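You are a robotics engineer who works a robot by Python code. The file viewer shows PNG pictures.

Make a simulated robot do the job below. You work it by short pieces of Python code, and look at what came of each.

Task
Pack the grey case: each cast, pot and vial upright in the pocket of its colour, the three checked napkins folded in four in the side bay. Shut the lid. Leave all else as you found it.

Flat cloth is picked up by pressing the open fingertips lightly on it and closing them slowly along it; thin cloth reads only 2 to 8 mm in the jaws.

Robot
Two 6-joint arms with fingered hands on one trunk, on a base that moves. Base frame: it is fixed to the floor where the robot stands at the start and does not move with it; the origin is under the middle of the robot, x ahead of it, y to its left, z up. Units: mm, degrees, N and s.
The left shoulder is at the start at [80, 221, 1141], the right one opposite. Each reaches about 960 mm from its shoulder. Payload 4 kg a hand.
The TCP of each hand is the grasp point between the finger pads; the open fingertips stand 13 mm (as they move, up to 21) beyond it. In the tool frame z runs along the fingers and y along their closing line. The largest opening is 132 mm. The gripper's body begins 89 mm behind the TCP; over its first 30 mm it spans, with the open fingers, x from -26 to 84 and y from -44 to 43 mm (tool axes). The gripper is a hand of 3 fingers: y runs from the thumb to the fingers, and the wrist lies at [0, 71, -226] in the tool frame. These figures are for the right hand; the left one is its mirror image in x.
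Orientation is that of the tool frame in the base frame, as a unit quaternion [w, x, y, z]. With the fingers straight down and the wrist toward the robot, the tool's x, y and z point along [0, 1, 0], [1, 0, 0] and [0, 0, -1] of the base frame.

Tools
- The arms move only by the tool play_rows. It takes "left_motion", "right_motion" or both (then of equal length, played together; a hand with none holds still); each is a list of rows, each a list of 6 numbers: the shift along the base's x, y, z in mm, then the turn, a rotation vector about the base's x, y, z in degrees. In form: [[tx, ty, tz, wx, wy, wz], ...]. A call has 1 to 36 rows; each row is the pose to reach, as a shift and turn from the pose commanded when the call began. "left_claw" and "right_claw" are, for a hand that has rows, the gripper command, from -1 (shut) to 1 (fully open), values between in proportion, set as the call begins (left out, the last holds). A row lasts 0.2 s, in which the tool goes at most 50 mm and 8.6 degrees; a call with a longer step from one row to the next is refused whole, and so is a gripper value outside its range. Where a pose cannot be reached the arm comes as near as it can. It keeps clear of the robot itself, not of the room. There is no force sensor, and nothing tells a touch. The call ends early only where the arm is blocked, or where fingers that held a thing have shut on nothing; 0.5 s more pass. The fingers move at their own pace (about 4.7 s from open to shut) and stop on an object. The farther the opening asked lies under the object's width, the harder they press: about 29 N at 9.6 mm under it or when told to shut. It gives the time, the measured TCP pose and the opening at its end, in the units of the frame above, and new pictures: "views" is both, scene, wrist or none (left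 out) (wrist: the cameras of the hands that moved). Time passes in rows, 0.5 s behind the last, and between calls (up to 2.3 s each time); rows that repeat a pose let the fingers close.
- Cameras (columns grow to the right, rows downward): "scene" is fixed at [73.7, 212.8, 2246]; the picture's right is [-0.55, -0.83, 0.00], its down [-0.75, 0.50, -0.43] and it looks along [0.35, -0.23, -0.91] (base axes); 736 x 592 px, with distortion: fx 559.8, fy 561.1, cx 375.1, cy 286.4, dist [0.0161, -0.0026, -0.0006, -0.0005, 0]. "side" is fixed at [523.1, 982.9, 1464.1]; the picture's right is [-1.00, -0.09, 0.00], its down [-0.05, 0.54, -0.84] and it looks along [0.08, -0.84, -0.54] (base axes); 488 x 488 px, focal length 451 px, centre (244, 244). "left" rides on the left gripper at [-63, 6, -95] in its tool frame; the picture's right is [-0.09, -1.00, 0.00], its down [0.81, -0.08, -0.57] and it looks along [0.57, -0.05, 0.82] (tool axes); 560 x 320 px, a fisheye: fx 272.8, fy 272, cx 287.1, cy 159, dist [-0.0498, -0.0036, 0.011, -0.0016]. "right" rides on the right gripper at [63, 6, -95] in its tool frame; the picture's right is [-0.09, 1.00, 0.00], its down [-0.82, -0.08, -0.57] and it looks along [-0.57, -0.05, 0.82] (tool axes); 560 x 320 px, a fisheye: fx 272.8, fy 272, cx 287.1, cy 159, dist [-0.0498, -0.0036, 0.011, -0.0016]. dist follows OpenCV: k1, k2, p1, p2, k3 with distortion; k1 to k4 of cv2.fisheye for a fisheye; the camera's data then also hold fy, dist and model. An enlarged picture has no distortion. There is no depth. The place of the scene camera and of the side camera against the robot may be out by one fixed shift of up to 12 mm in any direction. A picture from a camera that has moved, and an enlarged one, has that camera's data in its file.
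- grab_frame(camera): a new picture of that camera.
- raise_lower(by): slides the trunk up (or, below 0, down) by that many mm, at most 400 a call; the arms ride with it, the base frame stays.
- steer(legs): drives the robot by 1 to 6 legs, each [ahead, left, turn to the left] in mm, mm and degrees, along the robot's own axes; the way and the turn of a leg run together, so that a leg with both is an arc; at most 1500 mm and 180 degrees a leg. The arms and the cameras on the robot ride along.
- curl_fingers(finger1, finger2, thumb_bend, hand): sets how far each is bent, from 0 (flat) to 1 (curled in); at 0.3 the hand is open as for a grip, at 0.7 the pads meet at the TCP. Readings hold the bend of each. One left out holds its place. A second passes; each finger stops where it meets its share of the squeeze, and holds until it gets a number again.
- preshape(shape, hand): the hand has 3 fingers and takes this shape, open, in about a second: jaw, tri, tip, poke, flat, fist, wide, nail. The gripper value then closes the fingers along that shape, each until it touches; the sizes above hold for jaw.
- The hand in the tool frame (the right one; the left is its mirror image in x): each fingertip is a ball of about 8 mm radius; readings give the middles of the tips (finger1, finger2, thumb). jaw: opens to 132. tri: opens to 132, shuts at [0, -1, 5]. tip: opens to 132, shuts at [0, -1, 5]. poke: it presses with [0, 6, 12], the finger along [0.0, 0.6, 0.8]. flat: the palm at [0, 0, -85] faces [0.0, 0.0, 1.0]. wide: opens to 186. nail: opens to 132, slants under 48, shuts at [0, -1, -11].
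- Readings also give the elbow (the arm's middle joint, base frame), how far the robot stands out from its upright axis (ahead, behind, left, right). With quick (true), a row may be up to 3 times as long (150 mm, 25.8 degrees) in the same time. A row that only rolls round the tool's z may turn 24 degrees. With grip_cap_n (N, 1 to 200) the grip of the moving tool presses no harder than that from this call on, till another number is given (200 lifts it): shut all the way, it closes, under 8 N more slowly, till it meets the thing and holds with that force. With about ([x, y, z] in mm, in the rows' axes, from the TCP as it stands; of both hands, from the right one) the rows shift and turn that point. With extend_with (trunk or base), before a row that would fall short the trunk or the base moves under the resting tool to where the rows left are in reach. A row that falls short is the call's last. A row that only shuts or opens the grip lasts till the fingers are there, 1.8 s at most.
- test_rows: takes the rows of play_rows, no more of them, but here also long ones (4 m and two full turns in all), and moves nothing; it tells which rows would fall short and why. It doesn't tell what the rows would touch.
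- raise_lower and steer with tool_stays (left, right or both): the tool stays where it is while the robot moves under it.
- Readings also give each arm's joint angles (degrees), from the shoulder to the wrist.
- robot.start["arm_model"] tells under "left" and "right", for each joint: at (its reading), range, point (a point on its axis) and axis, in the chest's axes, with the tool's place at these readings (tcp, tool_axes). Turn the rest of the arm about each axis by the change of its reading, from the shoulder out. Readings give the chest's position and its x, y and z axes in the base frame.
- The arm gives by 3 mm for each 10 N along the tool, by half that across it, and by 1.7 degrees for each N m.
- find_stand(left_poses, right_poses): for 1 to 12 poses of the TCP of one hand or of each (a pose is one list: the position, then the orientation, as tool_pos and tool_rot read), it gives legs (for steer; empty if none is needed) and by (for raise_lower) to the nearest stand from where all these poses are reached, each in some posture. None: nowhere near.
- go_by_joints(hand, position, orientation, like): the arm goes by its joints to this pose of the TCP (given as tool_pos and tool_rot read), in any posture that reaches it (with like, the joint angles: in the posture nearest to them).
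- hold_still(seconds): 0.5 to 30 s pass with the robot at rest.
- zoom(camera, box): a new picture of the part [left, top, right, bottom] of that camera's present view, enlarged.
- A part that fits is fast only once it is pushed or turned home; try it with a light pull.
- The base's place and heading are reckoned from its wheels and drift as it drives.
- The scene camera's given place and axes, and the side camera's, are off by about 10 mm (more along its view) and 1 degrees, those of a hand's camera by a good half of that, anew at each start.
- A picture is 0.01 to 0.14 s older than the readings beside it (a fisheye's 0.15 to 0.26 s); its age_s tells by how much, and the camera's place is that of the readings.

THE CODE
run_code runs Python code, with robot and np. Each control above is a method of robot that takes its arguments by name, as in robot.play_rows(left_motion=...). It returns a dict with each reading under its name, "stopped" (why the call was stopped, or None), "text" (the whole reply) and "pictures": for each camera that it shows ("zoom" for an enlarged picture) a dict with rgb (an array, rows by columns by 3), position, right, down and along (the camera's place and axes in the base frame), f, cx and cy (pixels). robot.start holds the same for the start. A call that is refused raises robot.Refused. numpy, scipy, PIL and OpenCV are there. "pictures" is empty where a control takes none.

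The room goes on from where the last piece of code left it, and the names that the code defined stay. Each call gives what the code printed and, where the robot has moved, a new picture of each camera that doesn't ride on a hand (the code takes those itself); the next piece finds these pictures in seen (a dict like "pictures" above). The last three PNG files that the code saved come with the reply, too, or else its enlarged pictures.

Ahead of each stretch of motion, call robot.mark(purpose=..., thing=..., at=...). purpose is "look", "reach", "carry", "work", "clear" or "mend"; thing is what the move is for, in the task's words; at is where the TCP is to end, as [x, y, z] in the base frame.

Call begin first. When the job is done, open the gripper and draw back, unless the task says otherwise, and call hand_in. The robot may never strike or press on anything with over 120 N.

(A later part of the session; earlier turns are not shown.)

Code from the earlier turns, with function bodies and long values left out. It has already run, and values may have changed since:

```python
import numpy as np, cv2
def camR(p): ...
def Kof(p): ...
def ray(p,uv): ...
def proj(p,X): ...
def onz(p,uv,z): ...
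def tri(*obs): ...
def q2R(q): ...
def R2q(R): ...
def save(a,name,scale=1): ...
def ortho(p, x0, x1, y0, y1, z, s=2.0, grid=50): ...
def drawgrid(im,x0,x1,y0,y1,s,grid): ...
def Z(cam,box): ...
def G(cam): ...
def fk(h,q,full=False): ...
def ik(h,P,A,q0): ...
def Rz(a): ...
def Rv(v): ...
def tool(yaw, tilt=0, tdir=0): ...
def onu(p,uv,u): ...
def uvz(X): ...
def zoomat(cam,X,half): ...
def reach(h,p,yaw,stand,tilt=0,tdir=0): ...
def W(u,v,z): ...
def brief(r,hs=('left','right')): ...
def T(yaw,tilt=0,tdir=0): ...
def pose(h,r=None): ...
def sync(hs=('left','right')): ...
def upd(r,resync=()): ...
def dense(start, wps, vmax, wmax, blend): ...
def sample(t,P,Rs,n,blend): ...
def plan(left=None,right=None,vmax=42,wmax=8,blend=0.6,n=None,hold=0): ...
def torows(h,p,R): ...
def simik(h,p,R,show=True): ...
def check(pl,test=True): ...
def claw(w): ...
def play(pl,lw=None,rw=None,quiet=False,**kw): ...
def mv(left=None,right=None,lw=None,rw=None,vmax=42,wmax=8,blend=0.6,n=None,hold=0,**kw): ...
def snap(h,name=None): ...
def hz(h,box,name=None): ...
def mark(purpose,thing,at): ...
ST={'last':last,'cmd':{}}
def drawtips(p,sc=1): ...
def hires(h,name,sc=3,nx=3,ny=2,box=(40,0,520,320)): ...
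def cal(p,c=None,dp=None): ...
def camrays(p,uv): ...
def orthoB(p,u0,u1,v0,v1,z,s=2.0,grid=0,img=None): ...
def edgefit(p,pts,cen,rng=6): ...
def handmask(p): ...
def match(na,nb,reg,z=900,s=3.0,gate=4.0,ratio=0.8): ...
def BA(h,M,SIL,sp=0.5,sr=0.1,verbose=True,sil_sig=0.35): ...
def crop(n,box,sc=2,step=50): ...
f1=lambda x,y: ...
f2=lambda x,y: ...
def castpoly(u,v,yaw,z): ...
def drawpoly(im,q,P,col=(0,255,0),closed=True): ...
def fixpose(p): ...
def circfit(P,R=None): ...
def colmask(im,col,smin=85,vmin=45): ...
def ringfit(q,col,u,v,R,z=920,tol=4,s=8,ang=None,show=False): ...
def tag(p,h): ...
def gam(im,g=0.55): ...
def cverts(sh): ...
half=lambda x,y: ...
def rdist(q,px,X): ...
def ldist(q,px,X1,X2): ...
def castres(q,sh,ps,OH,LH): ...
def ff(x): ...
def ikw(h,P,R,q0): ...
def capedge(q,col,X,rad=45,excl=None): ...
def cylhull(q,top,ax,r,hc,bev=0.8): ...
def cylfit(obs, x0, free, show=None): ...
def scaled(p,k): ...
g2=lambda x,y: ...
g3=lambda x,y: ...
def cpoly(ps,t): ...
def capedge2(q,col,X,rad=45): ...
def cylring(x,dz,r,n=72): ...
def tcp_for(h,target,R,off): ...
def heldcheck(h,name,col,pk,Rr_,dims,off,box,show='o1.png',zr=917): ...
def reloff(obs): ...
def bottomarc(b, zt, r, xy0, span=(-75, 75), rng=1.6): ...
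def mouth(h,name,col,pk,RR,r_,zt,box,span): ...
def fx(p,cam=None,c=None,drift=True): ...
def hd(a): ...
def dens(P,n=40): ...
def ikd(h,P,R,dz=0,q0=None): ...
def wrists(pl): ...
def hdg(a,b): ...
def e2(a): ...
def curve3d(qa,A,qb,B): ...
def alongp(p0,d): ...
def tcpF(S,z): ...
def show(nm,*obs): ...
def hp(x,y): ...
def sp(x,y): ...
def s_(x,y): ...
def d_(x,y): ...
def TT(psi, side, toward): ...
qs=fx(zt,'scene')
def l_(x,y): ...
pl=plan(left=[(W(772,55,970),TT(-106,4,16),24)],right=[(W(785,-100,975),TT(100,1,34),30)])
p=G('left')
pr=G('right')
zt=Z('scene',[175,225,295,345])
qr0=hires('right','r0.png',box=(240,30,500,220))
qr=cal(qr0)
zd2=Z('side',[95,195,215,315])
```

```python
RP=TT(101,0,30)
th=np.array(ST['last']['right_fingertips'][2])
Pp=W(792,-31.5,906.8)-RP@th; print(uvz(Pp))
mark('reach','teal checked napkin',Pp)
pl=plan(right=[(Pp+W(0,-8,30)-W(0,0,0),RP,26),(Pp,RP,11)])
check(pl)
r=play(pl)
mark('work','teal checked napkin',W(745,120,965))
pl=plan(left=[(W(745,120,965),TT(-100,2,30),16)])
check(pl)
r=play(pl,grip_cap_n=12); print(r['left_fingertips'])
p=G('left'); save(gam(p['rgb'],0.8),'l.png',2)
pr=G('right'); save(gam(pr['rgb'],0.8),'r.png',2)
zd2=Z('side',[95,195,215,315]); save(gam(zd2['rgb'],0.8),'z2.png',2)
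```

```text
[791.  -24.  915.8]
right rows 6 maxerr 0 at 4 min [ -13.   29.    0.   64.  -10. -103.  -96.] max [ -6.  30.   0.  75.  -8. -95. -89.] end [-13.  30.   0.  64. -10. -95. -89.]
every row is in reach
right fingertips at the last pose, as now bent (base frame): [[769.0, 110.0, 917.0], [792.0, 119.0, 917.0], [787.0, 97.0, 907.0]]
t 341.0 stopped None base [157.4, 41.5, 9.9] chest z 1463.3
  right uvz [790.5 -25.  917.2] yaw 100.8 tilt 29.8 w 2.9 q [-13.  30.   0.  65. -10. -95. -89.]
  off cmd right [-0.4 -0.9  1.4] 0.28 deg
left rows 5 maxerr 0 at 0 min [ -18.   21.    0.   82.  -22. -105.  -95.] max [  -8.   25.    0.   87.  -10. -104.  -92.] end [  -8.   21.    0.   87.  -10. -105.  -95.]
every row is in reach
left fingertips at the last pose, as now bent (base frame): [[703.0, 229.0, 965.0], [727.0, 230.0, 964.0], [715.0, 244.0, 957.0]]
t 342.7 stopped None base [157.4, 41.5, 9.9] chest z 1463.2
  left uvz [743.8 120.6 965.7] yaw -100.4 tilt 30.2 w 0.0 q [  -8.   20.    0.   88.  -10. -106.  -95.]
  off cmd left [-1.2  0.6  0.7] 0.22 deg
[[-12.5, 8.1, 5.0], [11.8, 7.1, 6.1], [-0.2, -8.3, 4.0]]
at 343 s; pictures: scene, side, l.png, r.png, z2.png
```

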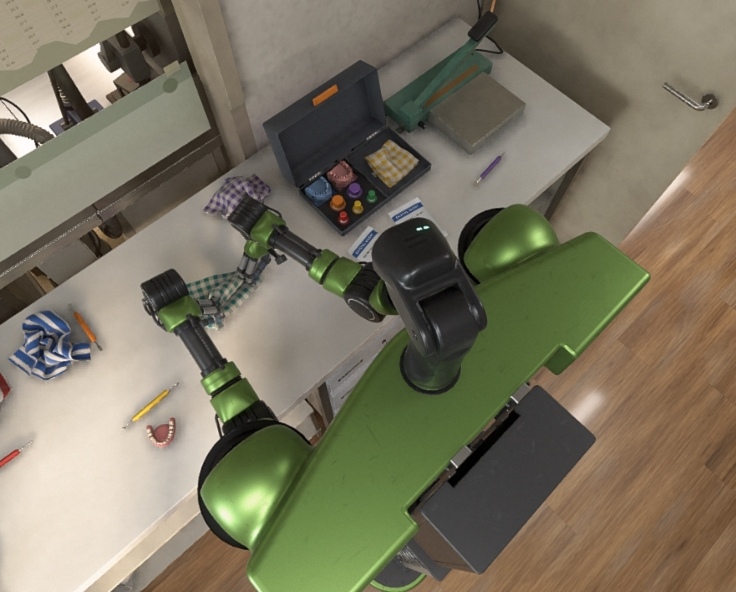

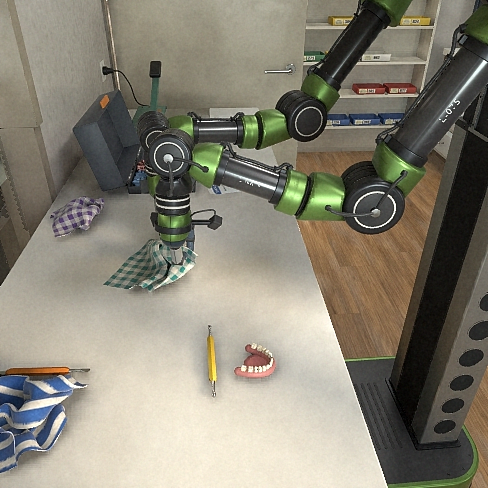

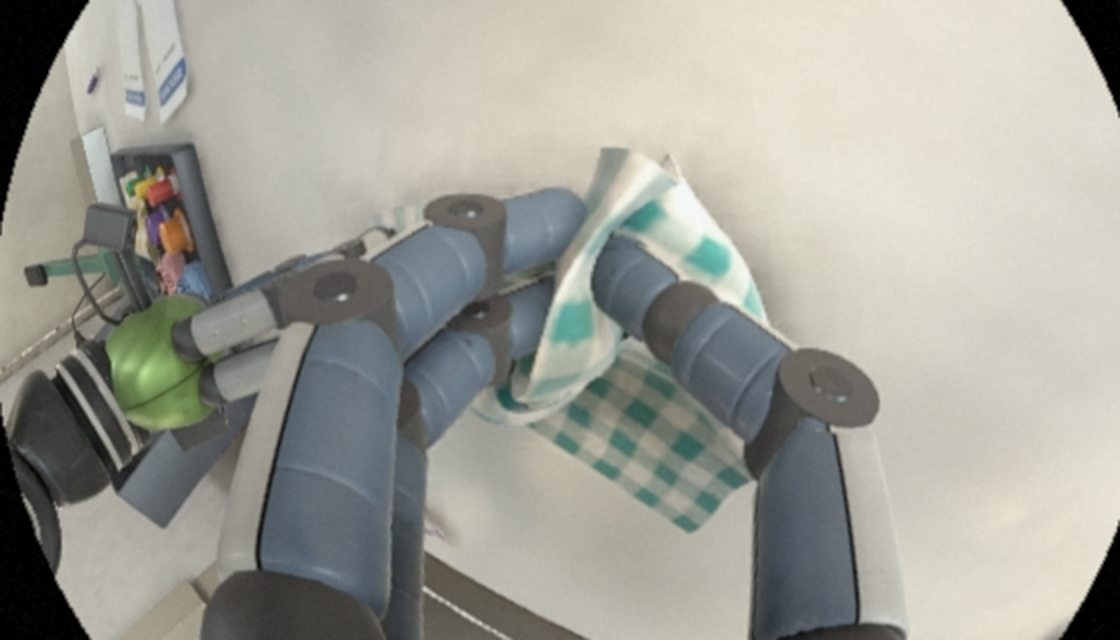

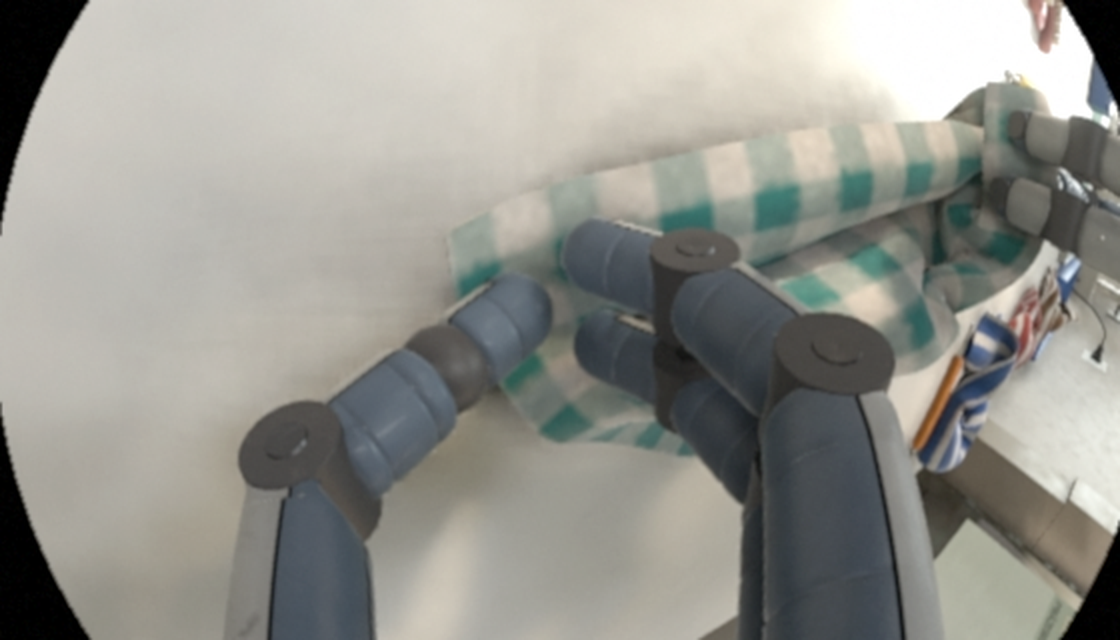

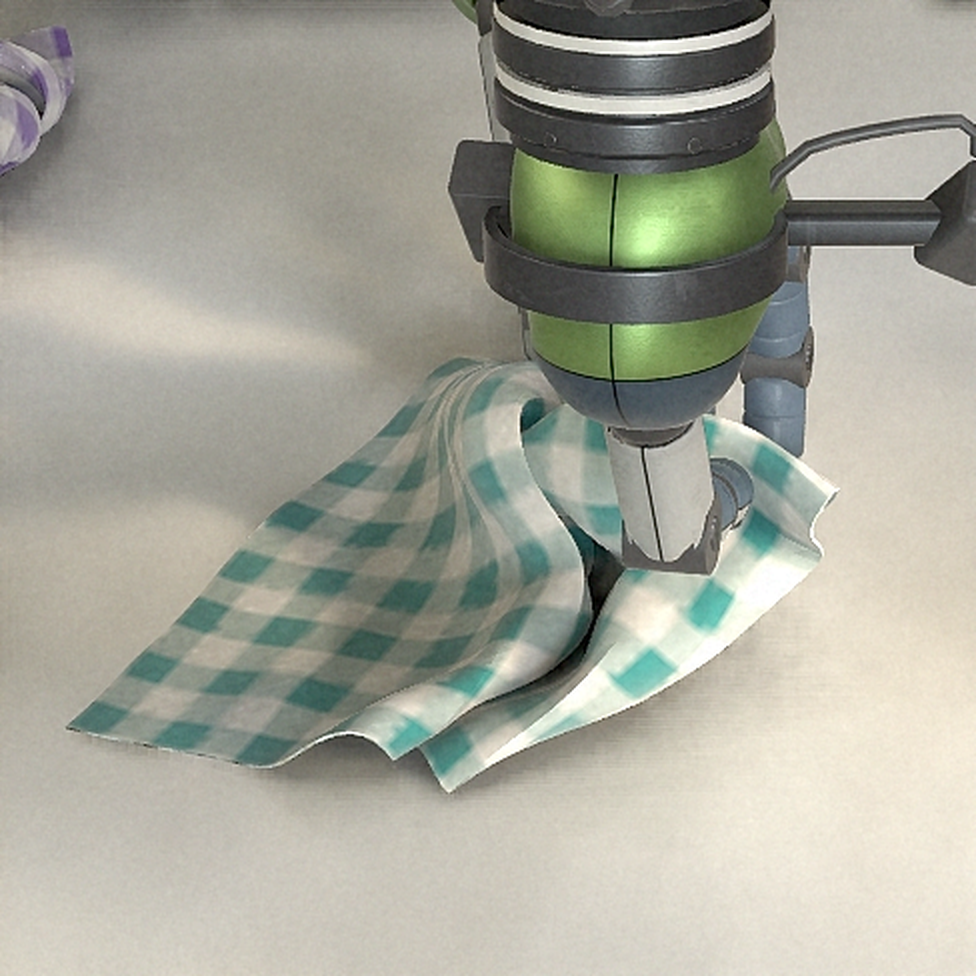

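```python
RR0=T(107,3,107)
thP=W(792,-31.5,907.5)
way=[]
for k,f in enumerate(np.linspace(0,1,7)[1:]):
    R_=TT(101+6*f,0,30-27*f); w=3+35*f
    way.append((thP-R_@np.array([0.4,-(w/2+9.5),4.0]),R_,40))
print([np.round(uvz(p[0]),1) for p in way])
pl=plan(right=[(way[2][0],way[2][1]),(way[-1][0],way[-1][1])],left=[(W(748,110,948),TT(-106,2,36))],n=7,blend=0.2)
check(pl); print(wrists(pl))
```

```text
[array([790.1, -20.8, 917.1]), array([789.2, -17.5, 917.3]), array([788.1, -14.1, 916.9]), array([786.9, -10.8, 916.1]), array([785.5,  -7.5, 914.8]), array([784.1,  -4.4, 913. ])]
left rows 7 maxerr 0 at 0 min [  -8.   21.    0.   81.   -9. -105. -100.] max [  -7.   22.    0.   86.   -4. -101.  -95.] end [  -7.   22.    0.   81.   -4. -101. -100.]
right rows 7 maxerr 0 at 6 min [-26.  31.   0.  59. -37. -97. -88.] max [-14.  33.   0.  64. -14. -95. -84.] end [-26.  33.   0.  59. -37. -97. -84.]
every row is in reach
left fingertips at the last pose, as now bent (base frame): [[706.0, 222.0, 949.0], [730.0, 219.0, 948.0], [720.0, 234.0, 941.0]]
right fingertips at the last pose, as now bent (base frame): [[759.0, 126.0, 909.0], [781.0, 137.0, 909.0], [779.0, 114.0, 909.0]]
[239. 221. 203. 186. 169. 152. 136.]
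at 343 s; pictures: scene, side
```

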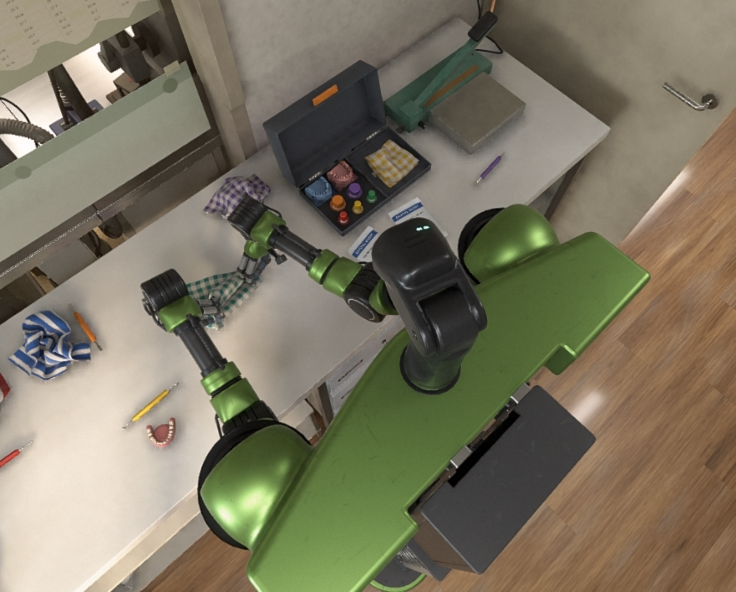

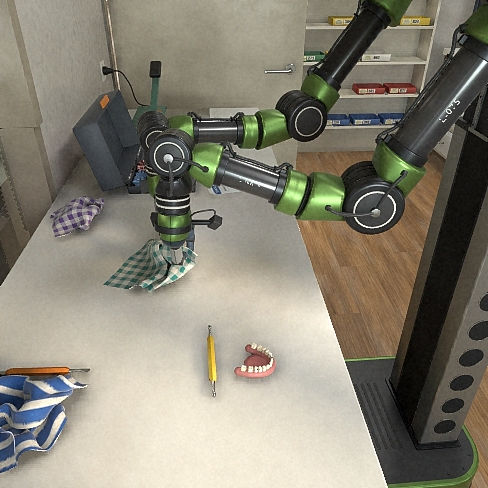

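```python
mark('reach','teal checked napkin',way[-1][0])
pl=plan(right=[(way[2][0],way[2][1]),(way[-1][0],way[-1][1])],left=[(W(748,110,948),TT(-106,2,40))],n=7,blend=0.2)
print(wrists(pl))
r=play(pl,rw=38); print(r['right_fingertips'])
qr0=hires('right','r0.png',box=(120,40,440,300))
save(gam(qr0['rgb'][120:900,360:1320],0.8),'r1.png',1.1)
```

```text
[241. 225. 209. 194. 178. 163. 149.]
t 345.6 stopped None base [157.4, 41.5, 9.9] chest z 1463.2
  left uvz [746.8 109.9 948.3] yaw -106.7 tilt 40.0 w 0.0 q [  -5.   22.    0.   80.    0. -101. -101.]
  right uvz [784.3  -4.  915. ] yaw 106.9 tilt 2.8 w 28.6 q [-26.  32.   0.  61. -37. -98. -84.]
  off cmd left [-1.2 -0.1  0.3] 0.20 deg
  off cmd right [0.2 0.4 2. ] 0.22 deg
[[11.3, 19.2, 4.1], [-12.3, 20.4, 4.1], [0.0, -23.6, 4.1]]
at 346 s; pictures: scene, side, r1.png
```

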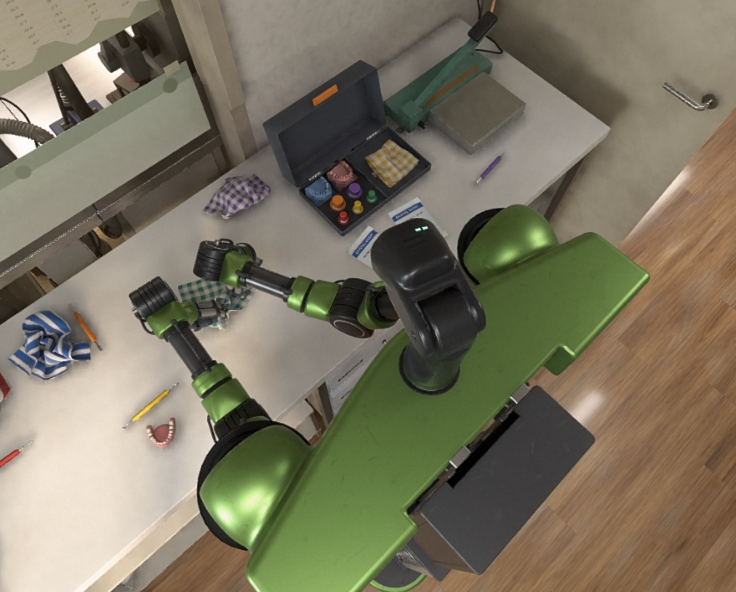

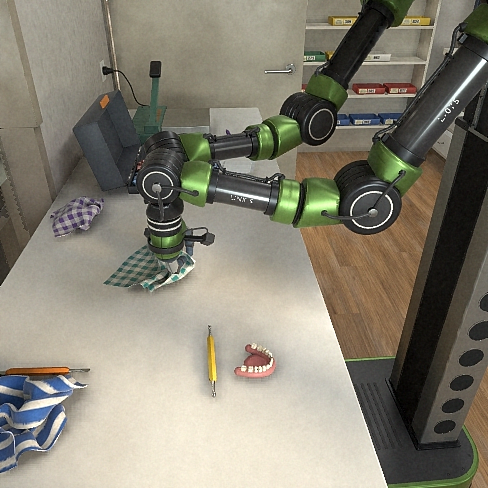

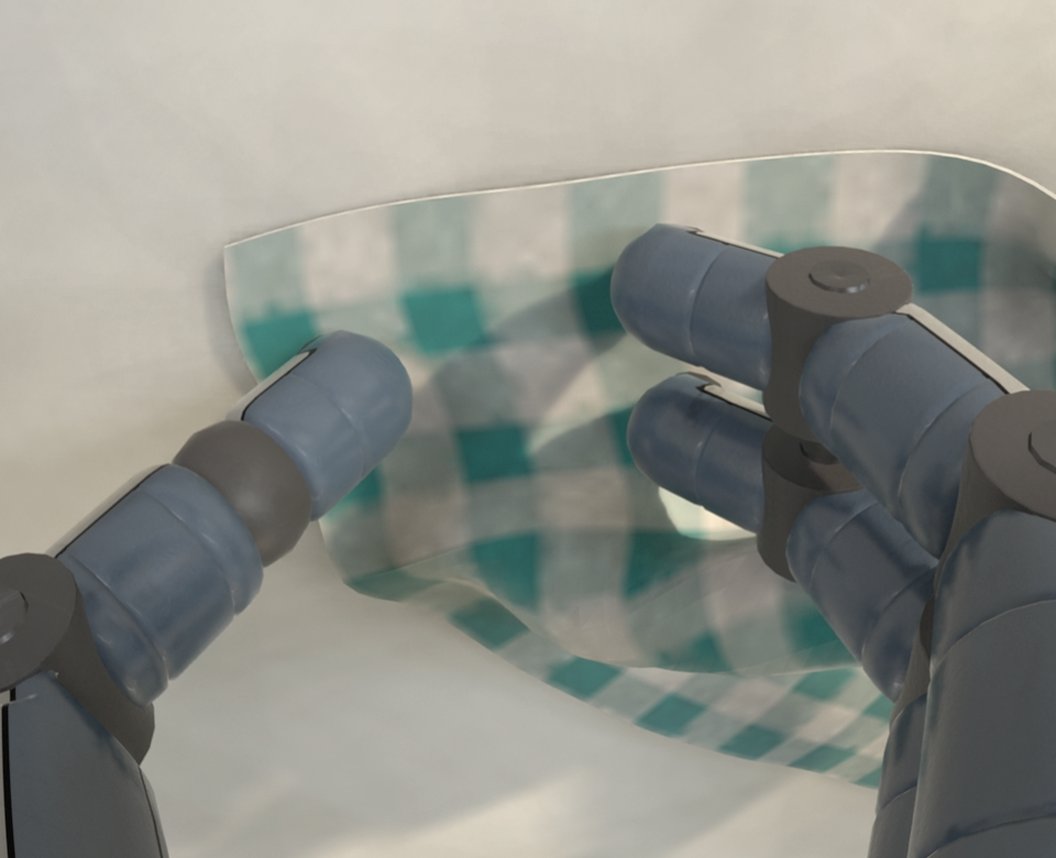

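```python
P1=W(783,0,919); P2=W(783,0,912.5)
r=mv(right=[(P1,RR0,7),(P2,RR0,4)],rw=39,blend=0.0,n=5); print(r['right_fingertips'])
qr0=hires('right','r0.png',box=(120,40,440,300))
save(gam(qr0['rgb'][120:900,360:1320],0.8),'r1.png',1.1)
```

```text
t 346.9 stopped None base [157.4, 41.5, 9.9] chest z 1463.3
  right uvz [782.9   0.  916.2] yaw 106.9 tilt 2.8 w 37.6 q [-26.  32.   0.  60. -37. -98. -84.]
  off cmd right [-0.1  0.   3.7] 0.23 deg
[[12.5, 26.7, 4.7], [-11.8, 27.3, 5.1], [-0.7, -28.0, 3.9]]
at 347 s; pictures: scene, side, r1.png
```

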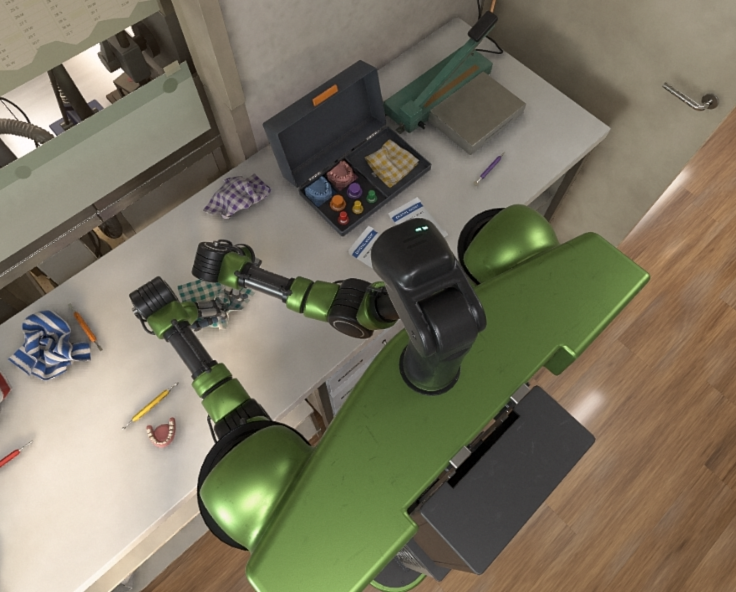

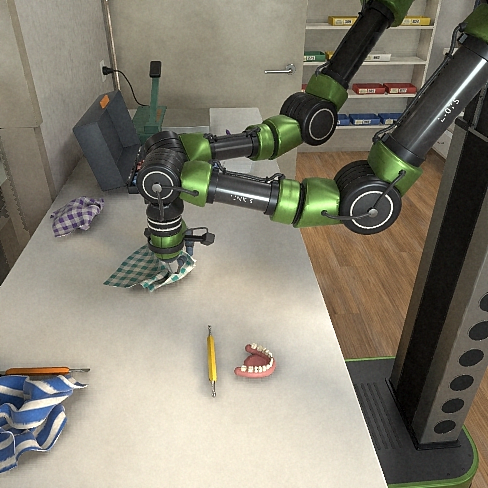

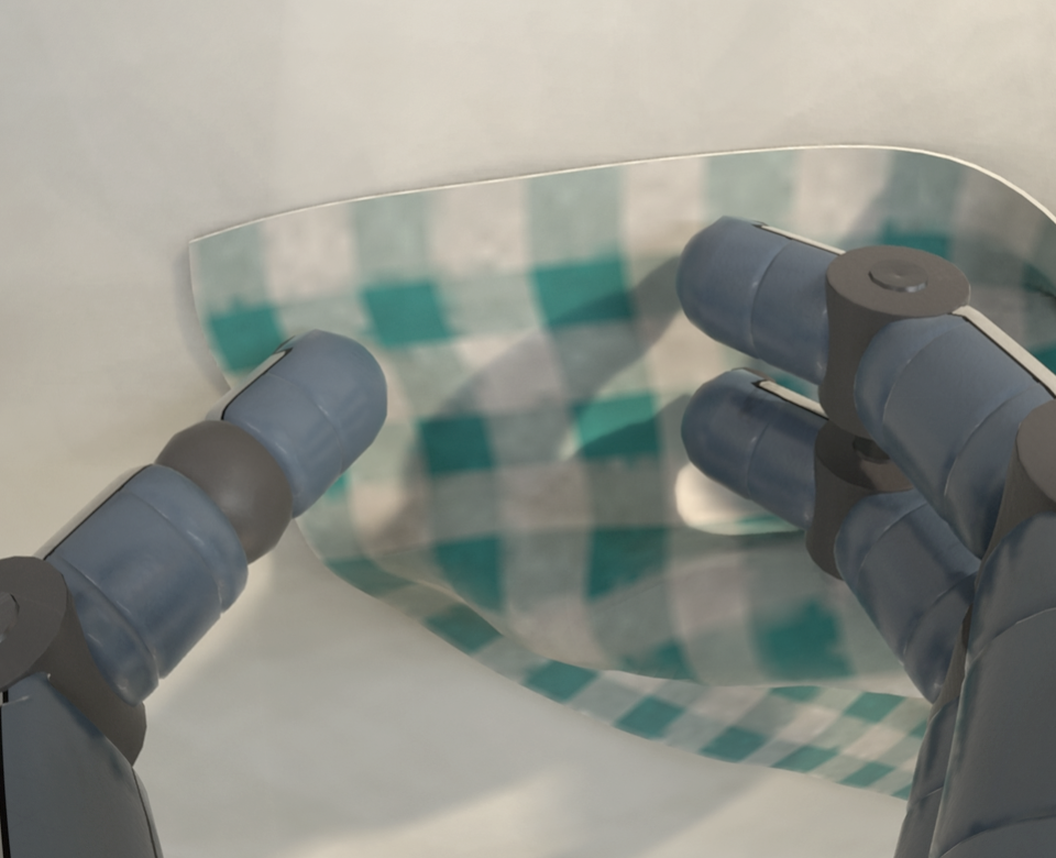

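```python
r=mv(right=[(W(783,0,913),RR0)],left=[(W(750,101,941),TT(-106,2,41))],rw=0,n=3,hold=4,grip_cap_n=7); print(r['right_fingertips'],r['left_fingertips'])
qr0=hires('right','r0.png',box=(120,40,440,300))
save(gam(qr0['rgb'][120:900,360:1320],0.8),'r1.png',1.1)
```

```text
t 348.9 stopped None base [157.4, 41.5, 9.9] chest z 1463.2
  left uvz [748.9 100.5 941.5] yaw -106.7 tilt 41.1 w 0.0 q [  -6.   23.    0.   78.    1.  -99. -100.]
  right uvz [783.3   0.7 915.4] yaw 106.9 tilt 2.9 w 3.8 q [-26.  32.   0.  60. -37. -98. -84.]
  off cmd left [-1.1 -0.5  0.5] 0.16 deg
  off cmd right [0.3 0.7 2.4] 0.15 deg
[[11.6, 3.1, 5.3], [-11.8, 11.4, 6.2], [-0.1, -14.2, 3.8]] [[-12.5, 8.1, 5.0], [11.8, 7.1, 6.1], [-0.2, -8.3, 4.0]]
at 349 s; pictures: scene, side, r1.png
```

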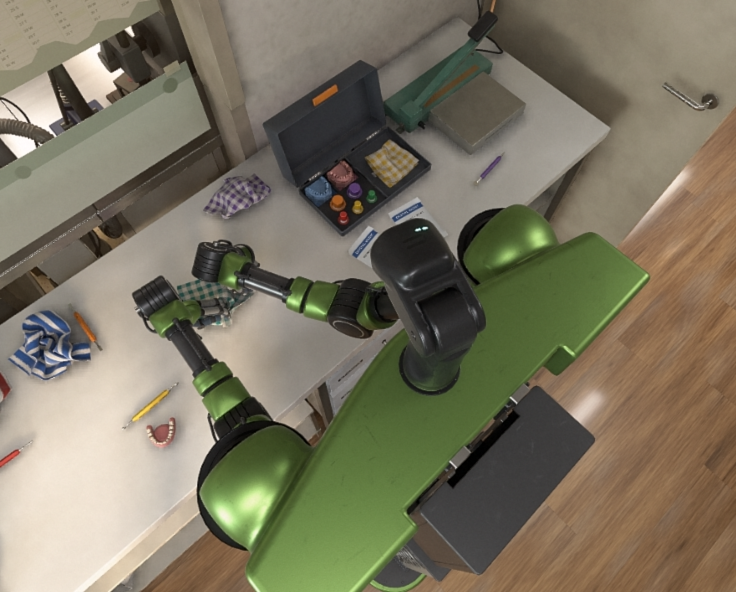

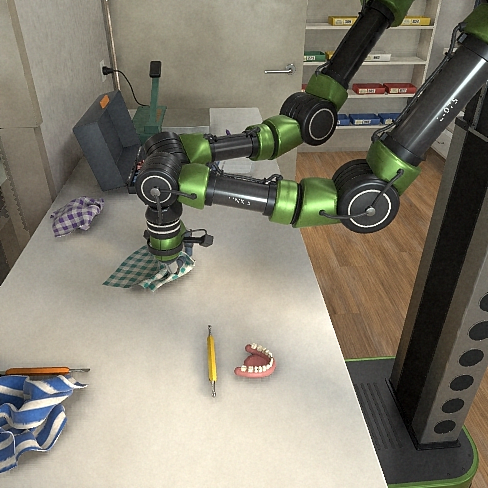

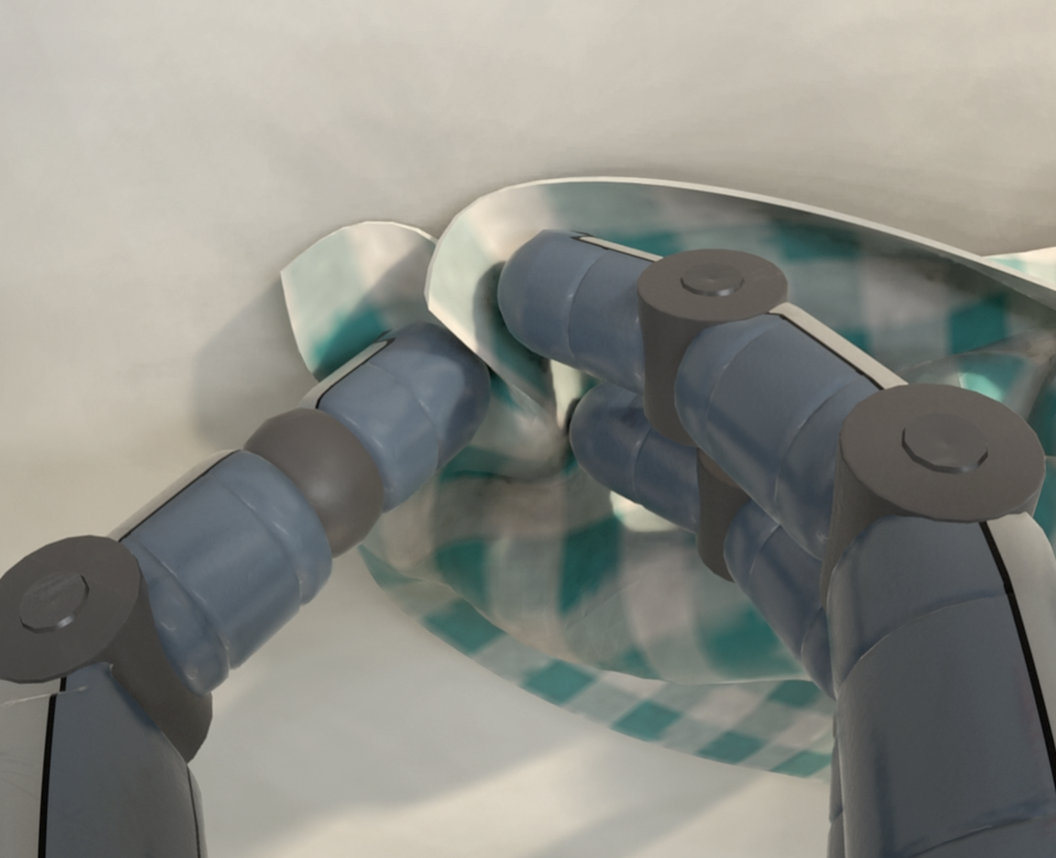

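```python
mark('work','teal checked napkin',W(772,-15,965))
r=mv(right=[(W(783,0,915.5),RR0)],rw=0,n=1,hold=2,grip_cap_n=15); print(r['right_fingertips'])
pl=plan(right=[(W(780,-6,930),TT(107,0,7),9),(W(772,-20,965),TT(110,0,16),18)],left=[(W(750,104,948),TT(-107,2,39),9),(W(755,112,968),TT(-112,0,28),18)])
check(pl); print(wrists(pl))
r=play(pl,grip_cap_n=15); print(r['right_fingertips'],r['left_fingertips'])
qr0=hires('right','r0.png',box=(120,40,520,300))
save(gam(qr0['rgb'][120:900,360:1560],0.8),'r1.png',0.9)
zt=Z('scene',[165,235,285,355]); save(gam(zt['rgb'],0.8),'z1.png',1.4)
```

```text
t 350.4 stopped None base [157.4, 41.5, 9.9] chest z 1463.2
  right uvz [783.   -0.3 915.9] yaw 106.9 tilt 3.1 w 2.1 q [-26.  32.   0.  61. -37. -98. -84.]
  off cmd right [-0.  -0.3  0.4] 0.13 deg
[[12.2, 2.0, 3.4], [-11.9, 5.0, 4.6], [0.1, -9.5, 2.9]]
left rows 4 maxerr 0 at 1 min [ -10.   23.    0.   79.  -12. -103. -106.] max [  -6.   25.    0.   81.   -0. -100. -101.] end [ -10.   25.    0.   81.  -12. -103. -106.]
right rows 4 maxerr 0 at 3 min [ -25.   29.    0.   63.  -35. -103.  -96.] max [-19.  32.   0.  76. -25. -99. -86.] end [ -19.   29.    0.   76.  -25. -103.  -96.]
every row is in reach
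left fingertips at the last pose, as now bent (base frame): [[712.0, 226.0, 968.0], [736.0, 221.0, 967.0], [727.0, 238.0, 961.0]]
right fingertips at the last pose, as now bent (base frame): [[753.0, 102.0, 962.0], [773.0, 115.0, 963.0], [769.0, 98.0, 961.0]]
[146. 152. 159. 167.]
t 351.7 stopped None base [157.4, 41.5, 9.9] chest z 1463.2
  left uvz [753.9 110.1 968.7] yaw -111.9 tilt 27.9 w 0.0 q [ -10.   25.    0.   82.  -12. -104. -105.]
  right uvz [771.8 -20.  965.4] yaw 109.9 tilt 15.9 w 1.8 q [ -19.   28.    0.   77.  -25. -104.  -96.]
  off cmd left [-1.1 -1.9  0.7] 0.15 deg
  off cmd right [-0.2  0.   0.4] 0.28 deg
[[12.4, 3.5, 4.6], [-11.9, 5.0, 4.6], [0.1, -9.5, 2.9]] [[-12.5, 8.1, 5.0], [11.7, 7.3, 7.2], [-0.2, -8.3, 4.0]]
at 352 s; pictures: scene, side, r1.png, z1.png
```

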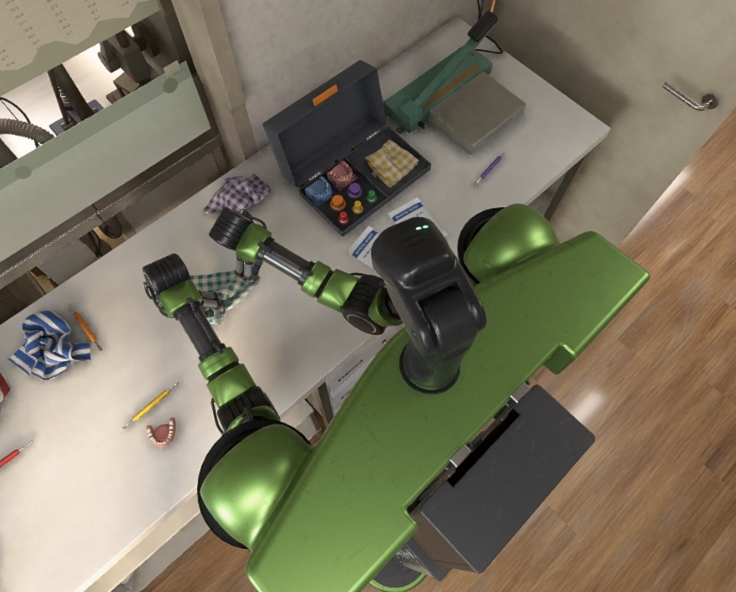

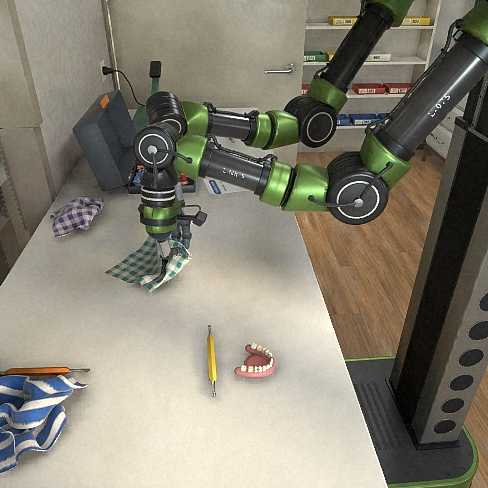

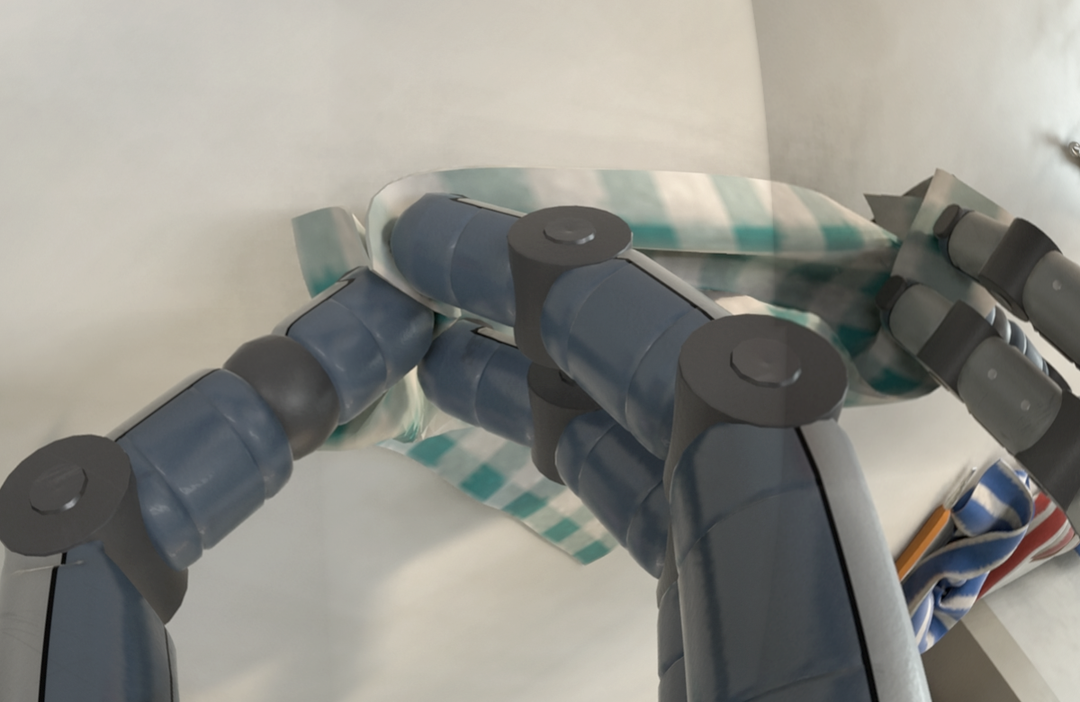

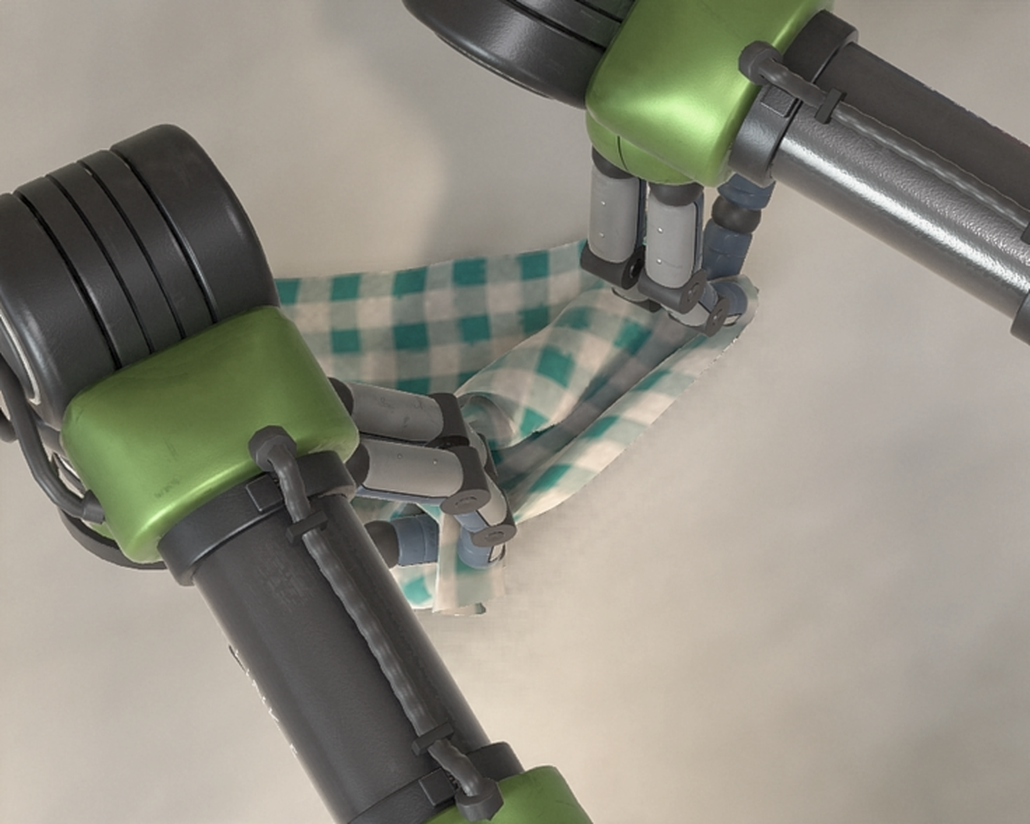

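```python
RLh=T(-138,22,-78); RRh=T(138,22,78)
c=45
pl=plan(left=[(W(765,c+62,1060),T(-125,24,-90),26),(W(750,c+62,1165),RLh,30),(W(700,c+62,1165),RLh,25)],right=[(W(772,c-62,1060),T(125,20,90),26),(W(750,c-62,1165),RRh,30),(W(700,c-62,1165),RRh,25)])
check(pl); print(wrists(pl)); print(np.round(np.linalg.norm(pl['left'][0]-pl['right'][0],axis=1)))
```

```text
left rows 10 maxerr 0 at 9 min [ -14.   21.    0.   87.  -16. -114. -128.] max [ -10.   25.    0.  124.  -13. -104. -108.] end [ -14.   21.    0.  124.  -16. -114. -128.]
right rows 10 maxerr 0 at 8 min [ -21.   22.    0.   82.  -24. -114. -123.] max [ -18.   27.    0.  122.  -19. -104. -100.] end [ -21.   22.    0.  122.  -20. -114. -123.]
every row is in reach
left fingertips at the last pose, as now bent (base frame): [[659.0, 218.0, 1159.0], [678.0, 204.0, 1164.0], [678.0, 223.0, 1160.0]]
right fingertips at the last pose, as now bent (base frame): [[685.0, 90.0, 1157.0], [697.0, 109.0, 1166.0], [701.0, 92.0, 1162.0]]
[170. 174. 179. 185. 188. 191. 196. 199. 200. 200.]
[131. 128. 126. 125. 124. 124. 124. 124. 124. 124.]
at 352 s; pictures: scene, side
```

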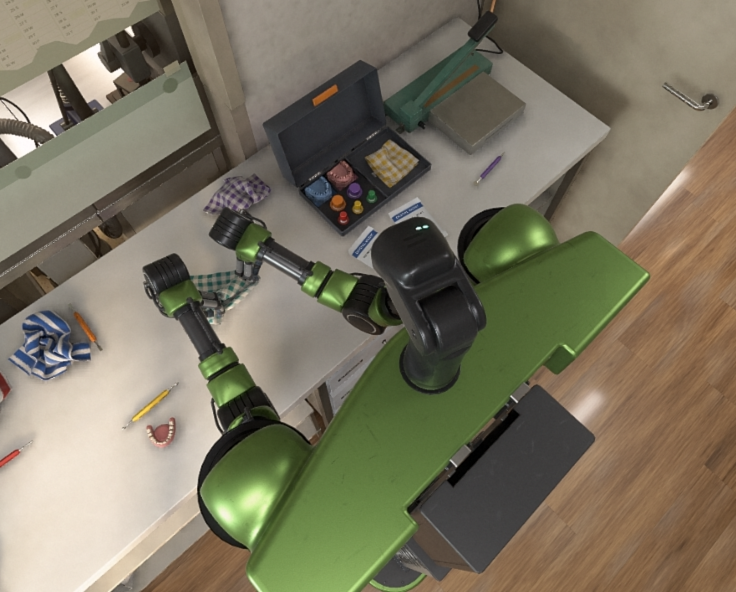

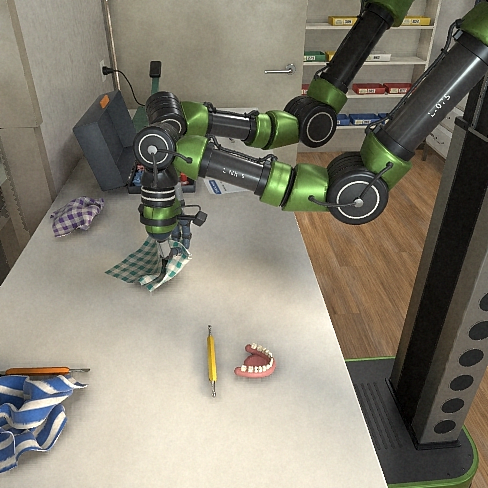

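```python
mark('work','teal checked napkin',W(760,c,1168))
pl=plan(left=[(W(765,c+62,1060),T(-125,24,-90),26),(W(760,c+62,1168),RLh,30)],right=[(W(772,c-62,1060),T(125,20,90),26),(W(760,c-62,1168),RRh,30)])
r=play(pl); print(r['right_fingertips'],r['left_fingertips'])
p=G('left'); pr=G('right'); save(gam(np.vstack([p['rgb'],pr['rgb']]),0.8),'lr.png',1.7)
zd2=Z('side',[80,140,230,290]); save(gam(zd2['rgb'],0.8),'z2.png',2)
zt=Z('scene',[165,215,285,335]); save(gam(zt['rgb'],0.8),'z1.png',1.4)
```

```text
t 353.9 stopped None base [157.4, 41.5, 9.9] chest z 1463.2
  left uvz [ 759.   106.5 1168.1] yaw -139.6 tilt 21.9 w 0.0 q [ -13.   28.    0.  114.  -15. -110. -128.]
  right uvz [ 760.3  -18.2 1168.3] yaw 139.6 tilt 22.2 w 1.6 q [ -18.   29.    0.  112.  -18. -109. -123.]
  off cmd left [-1.  -0.5  0.1] 0.28 deg
  off cmd right [ 0.3 -1.2  0.3] 0.41 deg
[[12.3, 2.7, 3.2], [-11.9, 5.0, 4.6], [0.1, -9.5, 2.9]] [[-12.5, 8.1, 5.0], [11.8, 6.4, 6.2], [-0.2, -8.3, 4.0]]
at 355 s; pictures: scene, side, lr.png, z2.png, z1.png
```

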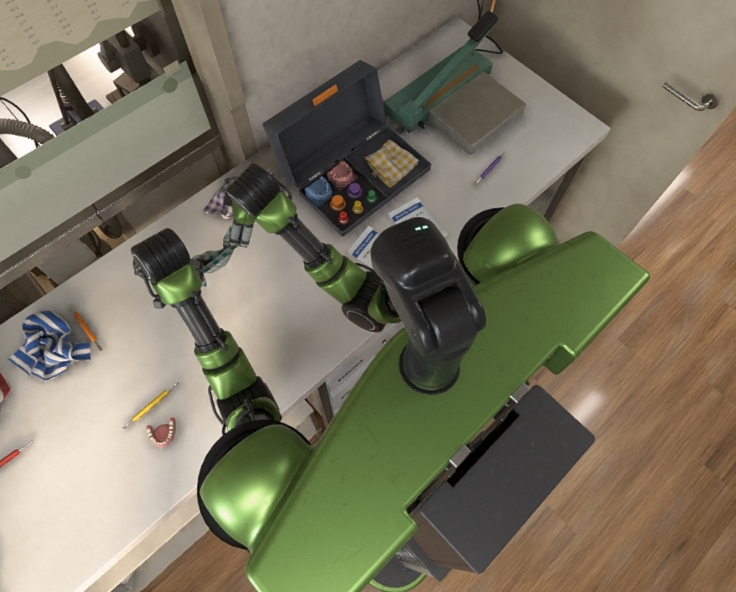

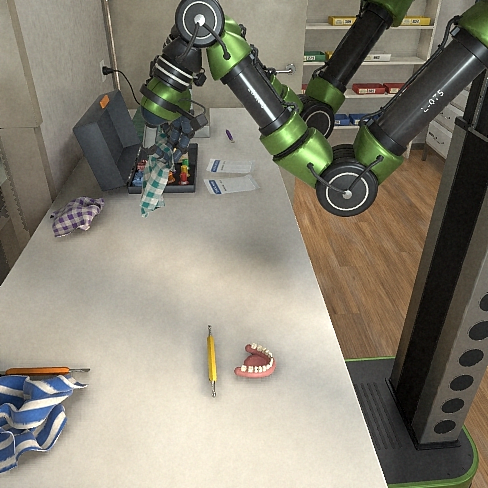

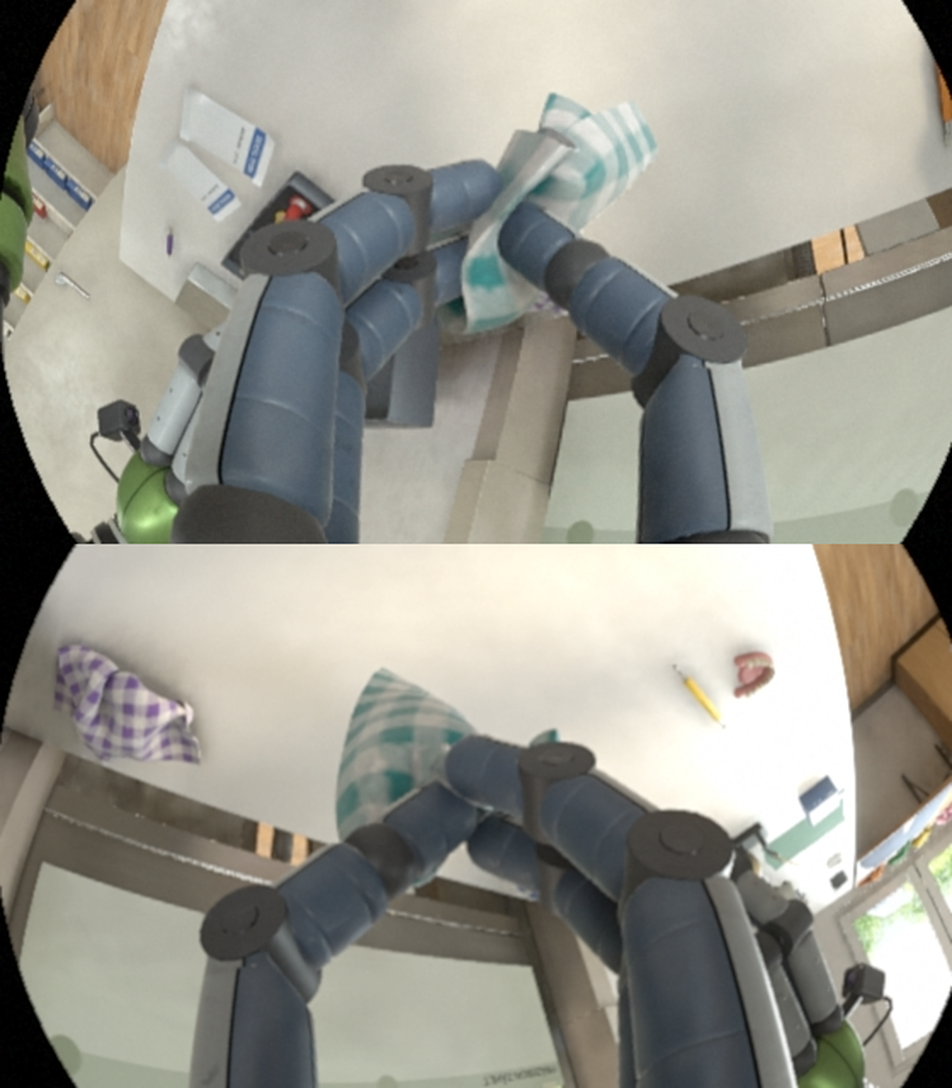

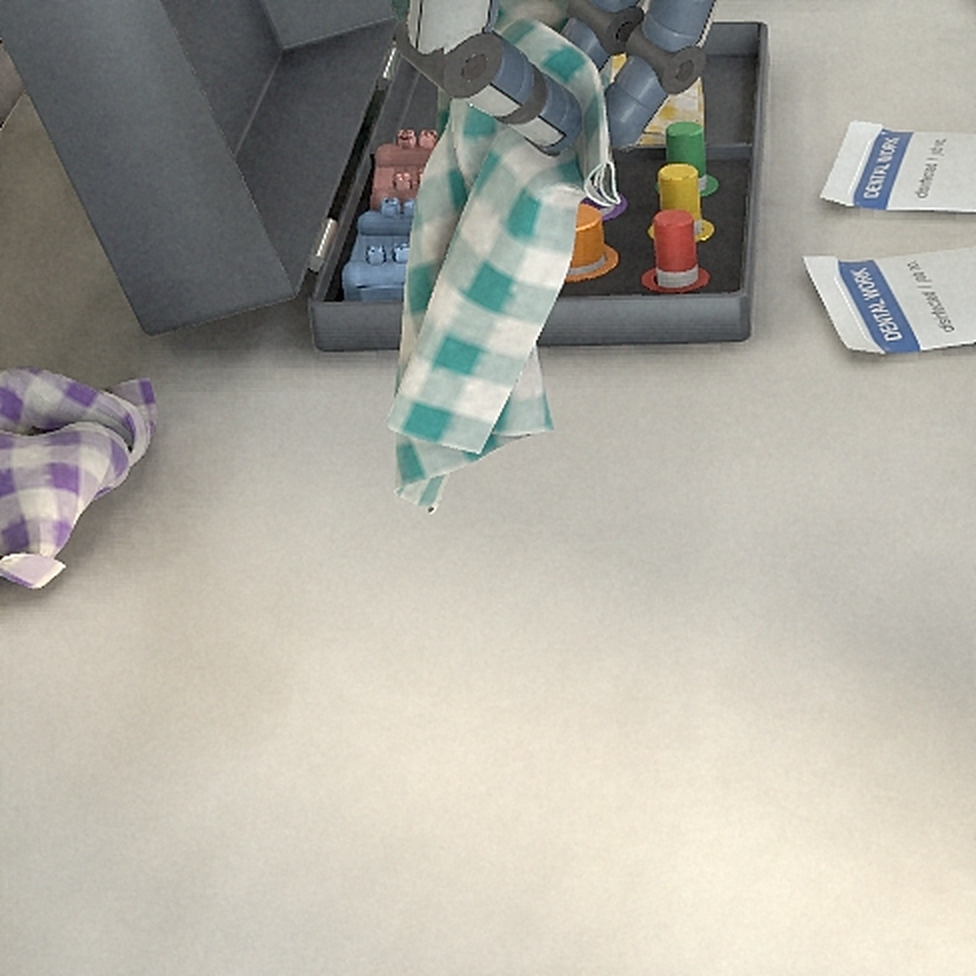

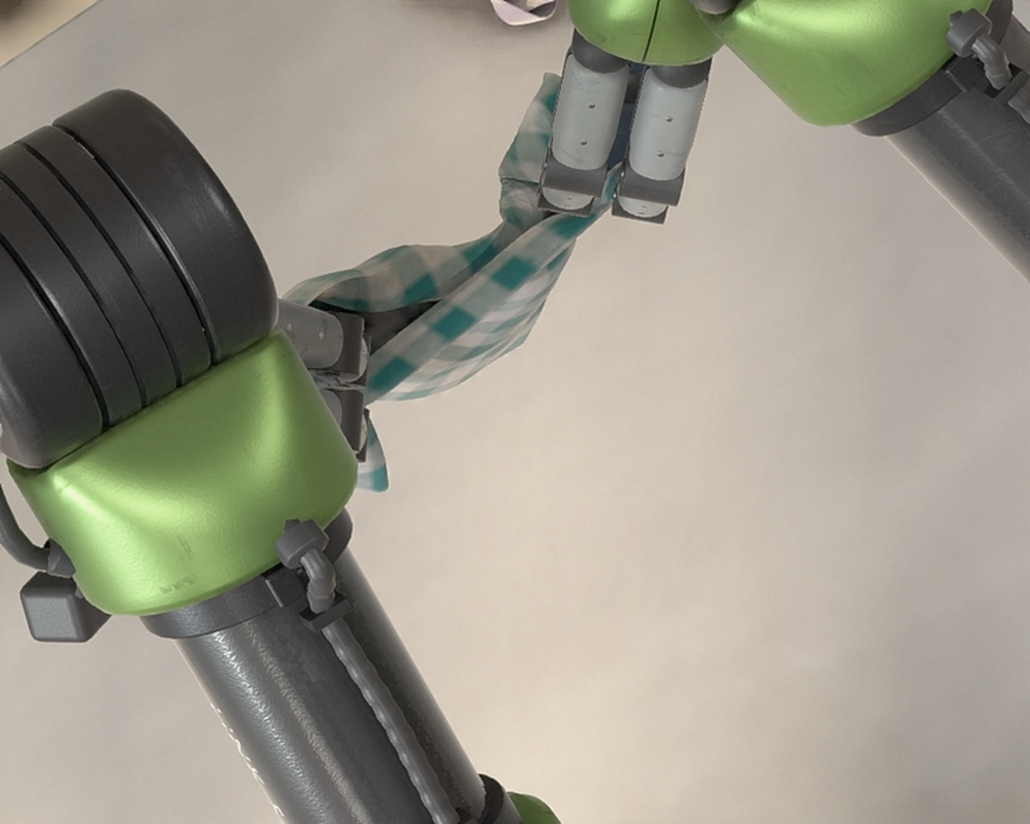

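```python
zd2=Z('side',[115,130,205,220]); save(gam(zd2['rgb'],0.8),'z2.png',2.2)
ql=hires('left','l0.png',box=(240,40,400,220))
save(gam(ql['rgb'][120:660,720:1200],0.9),'l1.png',2)
qr0=hires('right','r0.png',box=(180,50,360,240))
save(gam(qr0['rgb'][150:720,540:1080],0.9),'r1.png',1.8)
```

```text
at 355 s; pictures: z2.png, l1.png, r1.png
```

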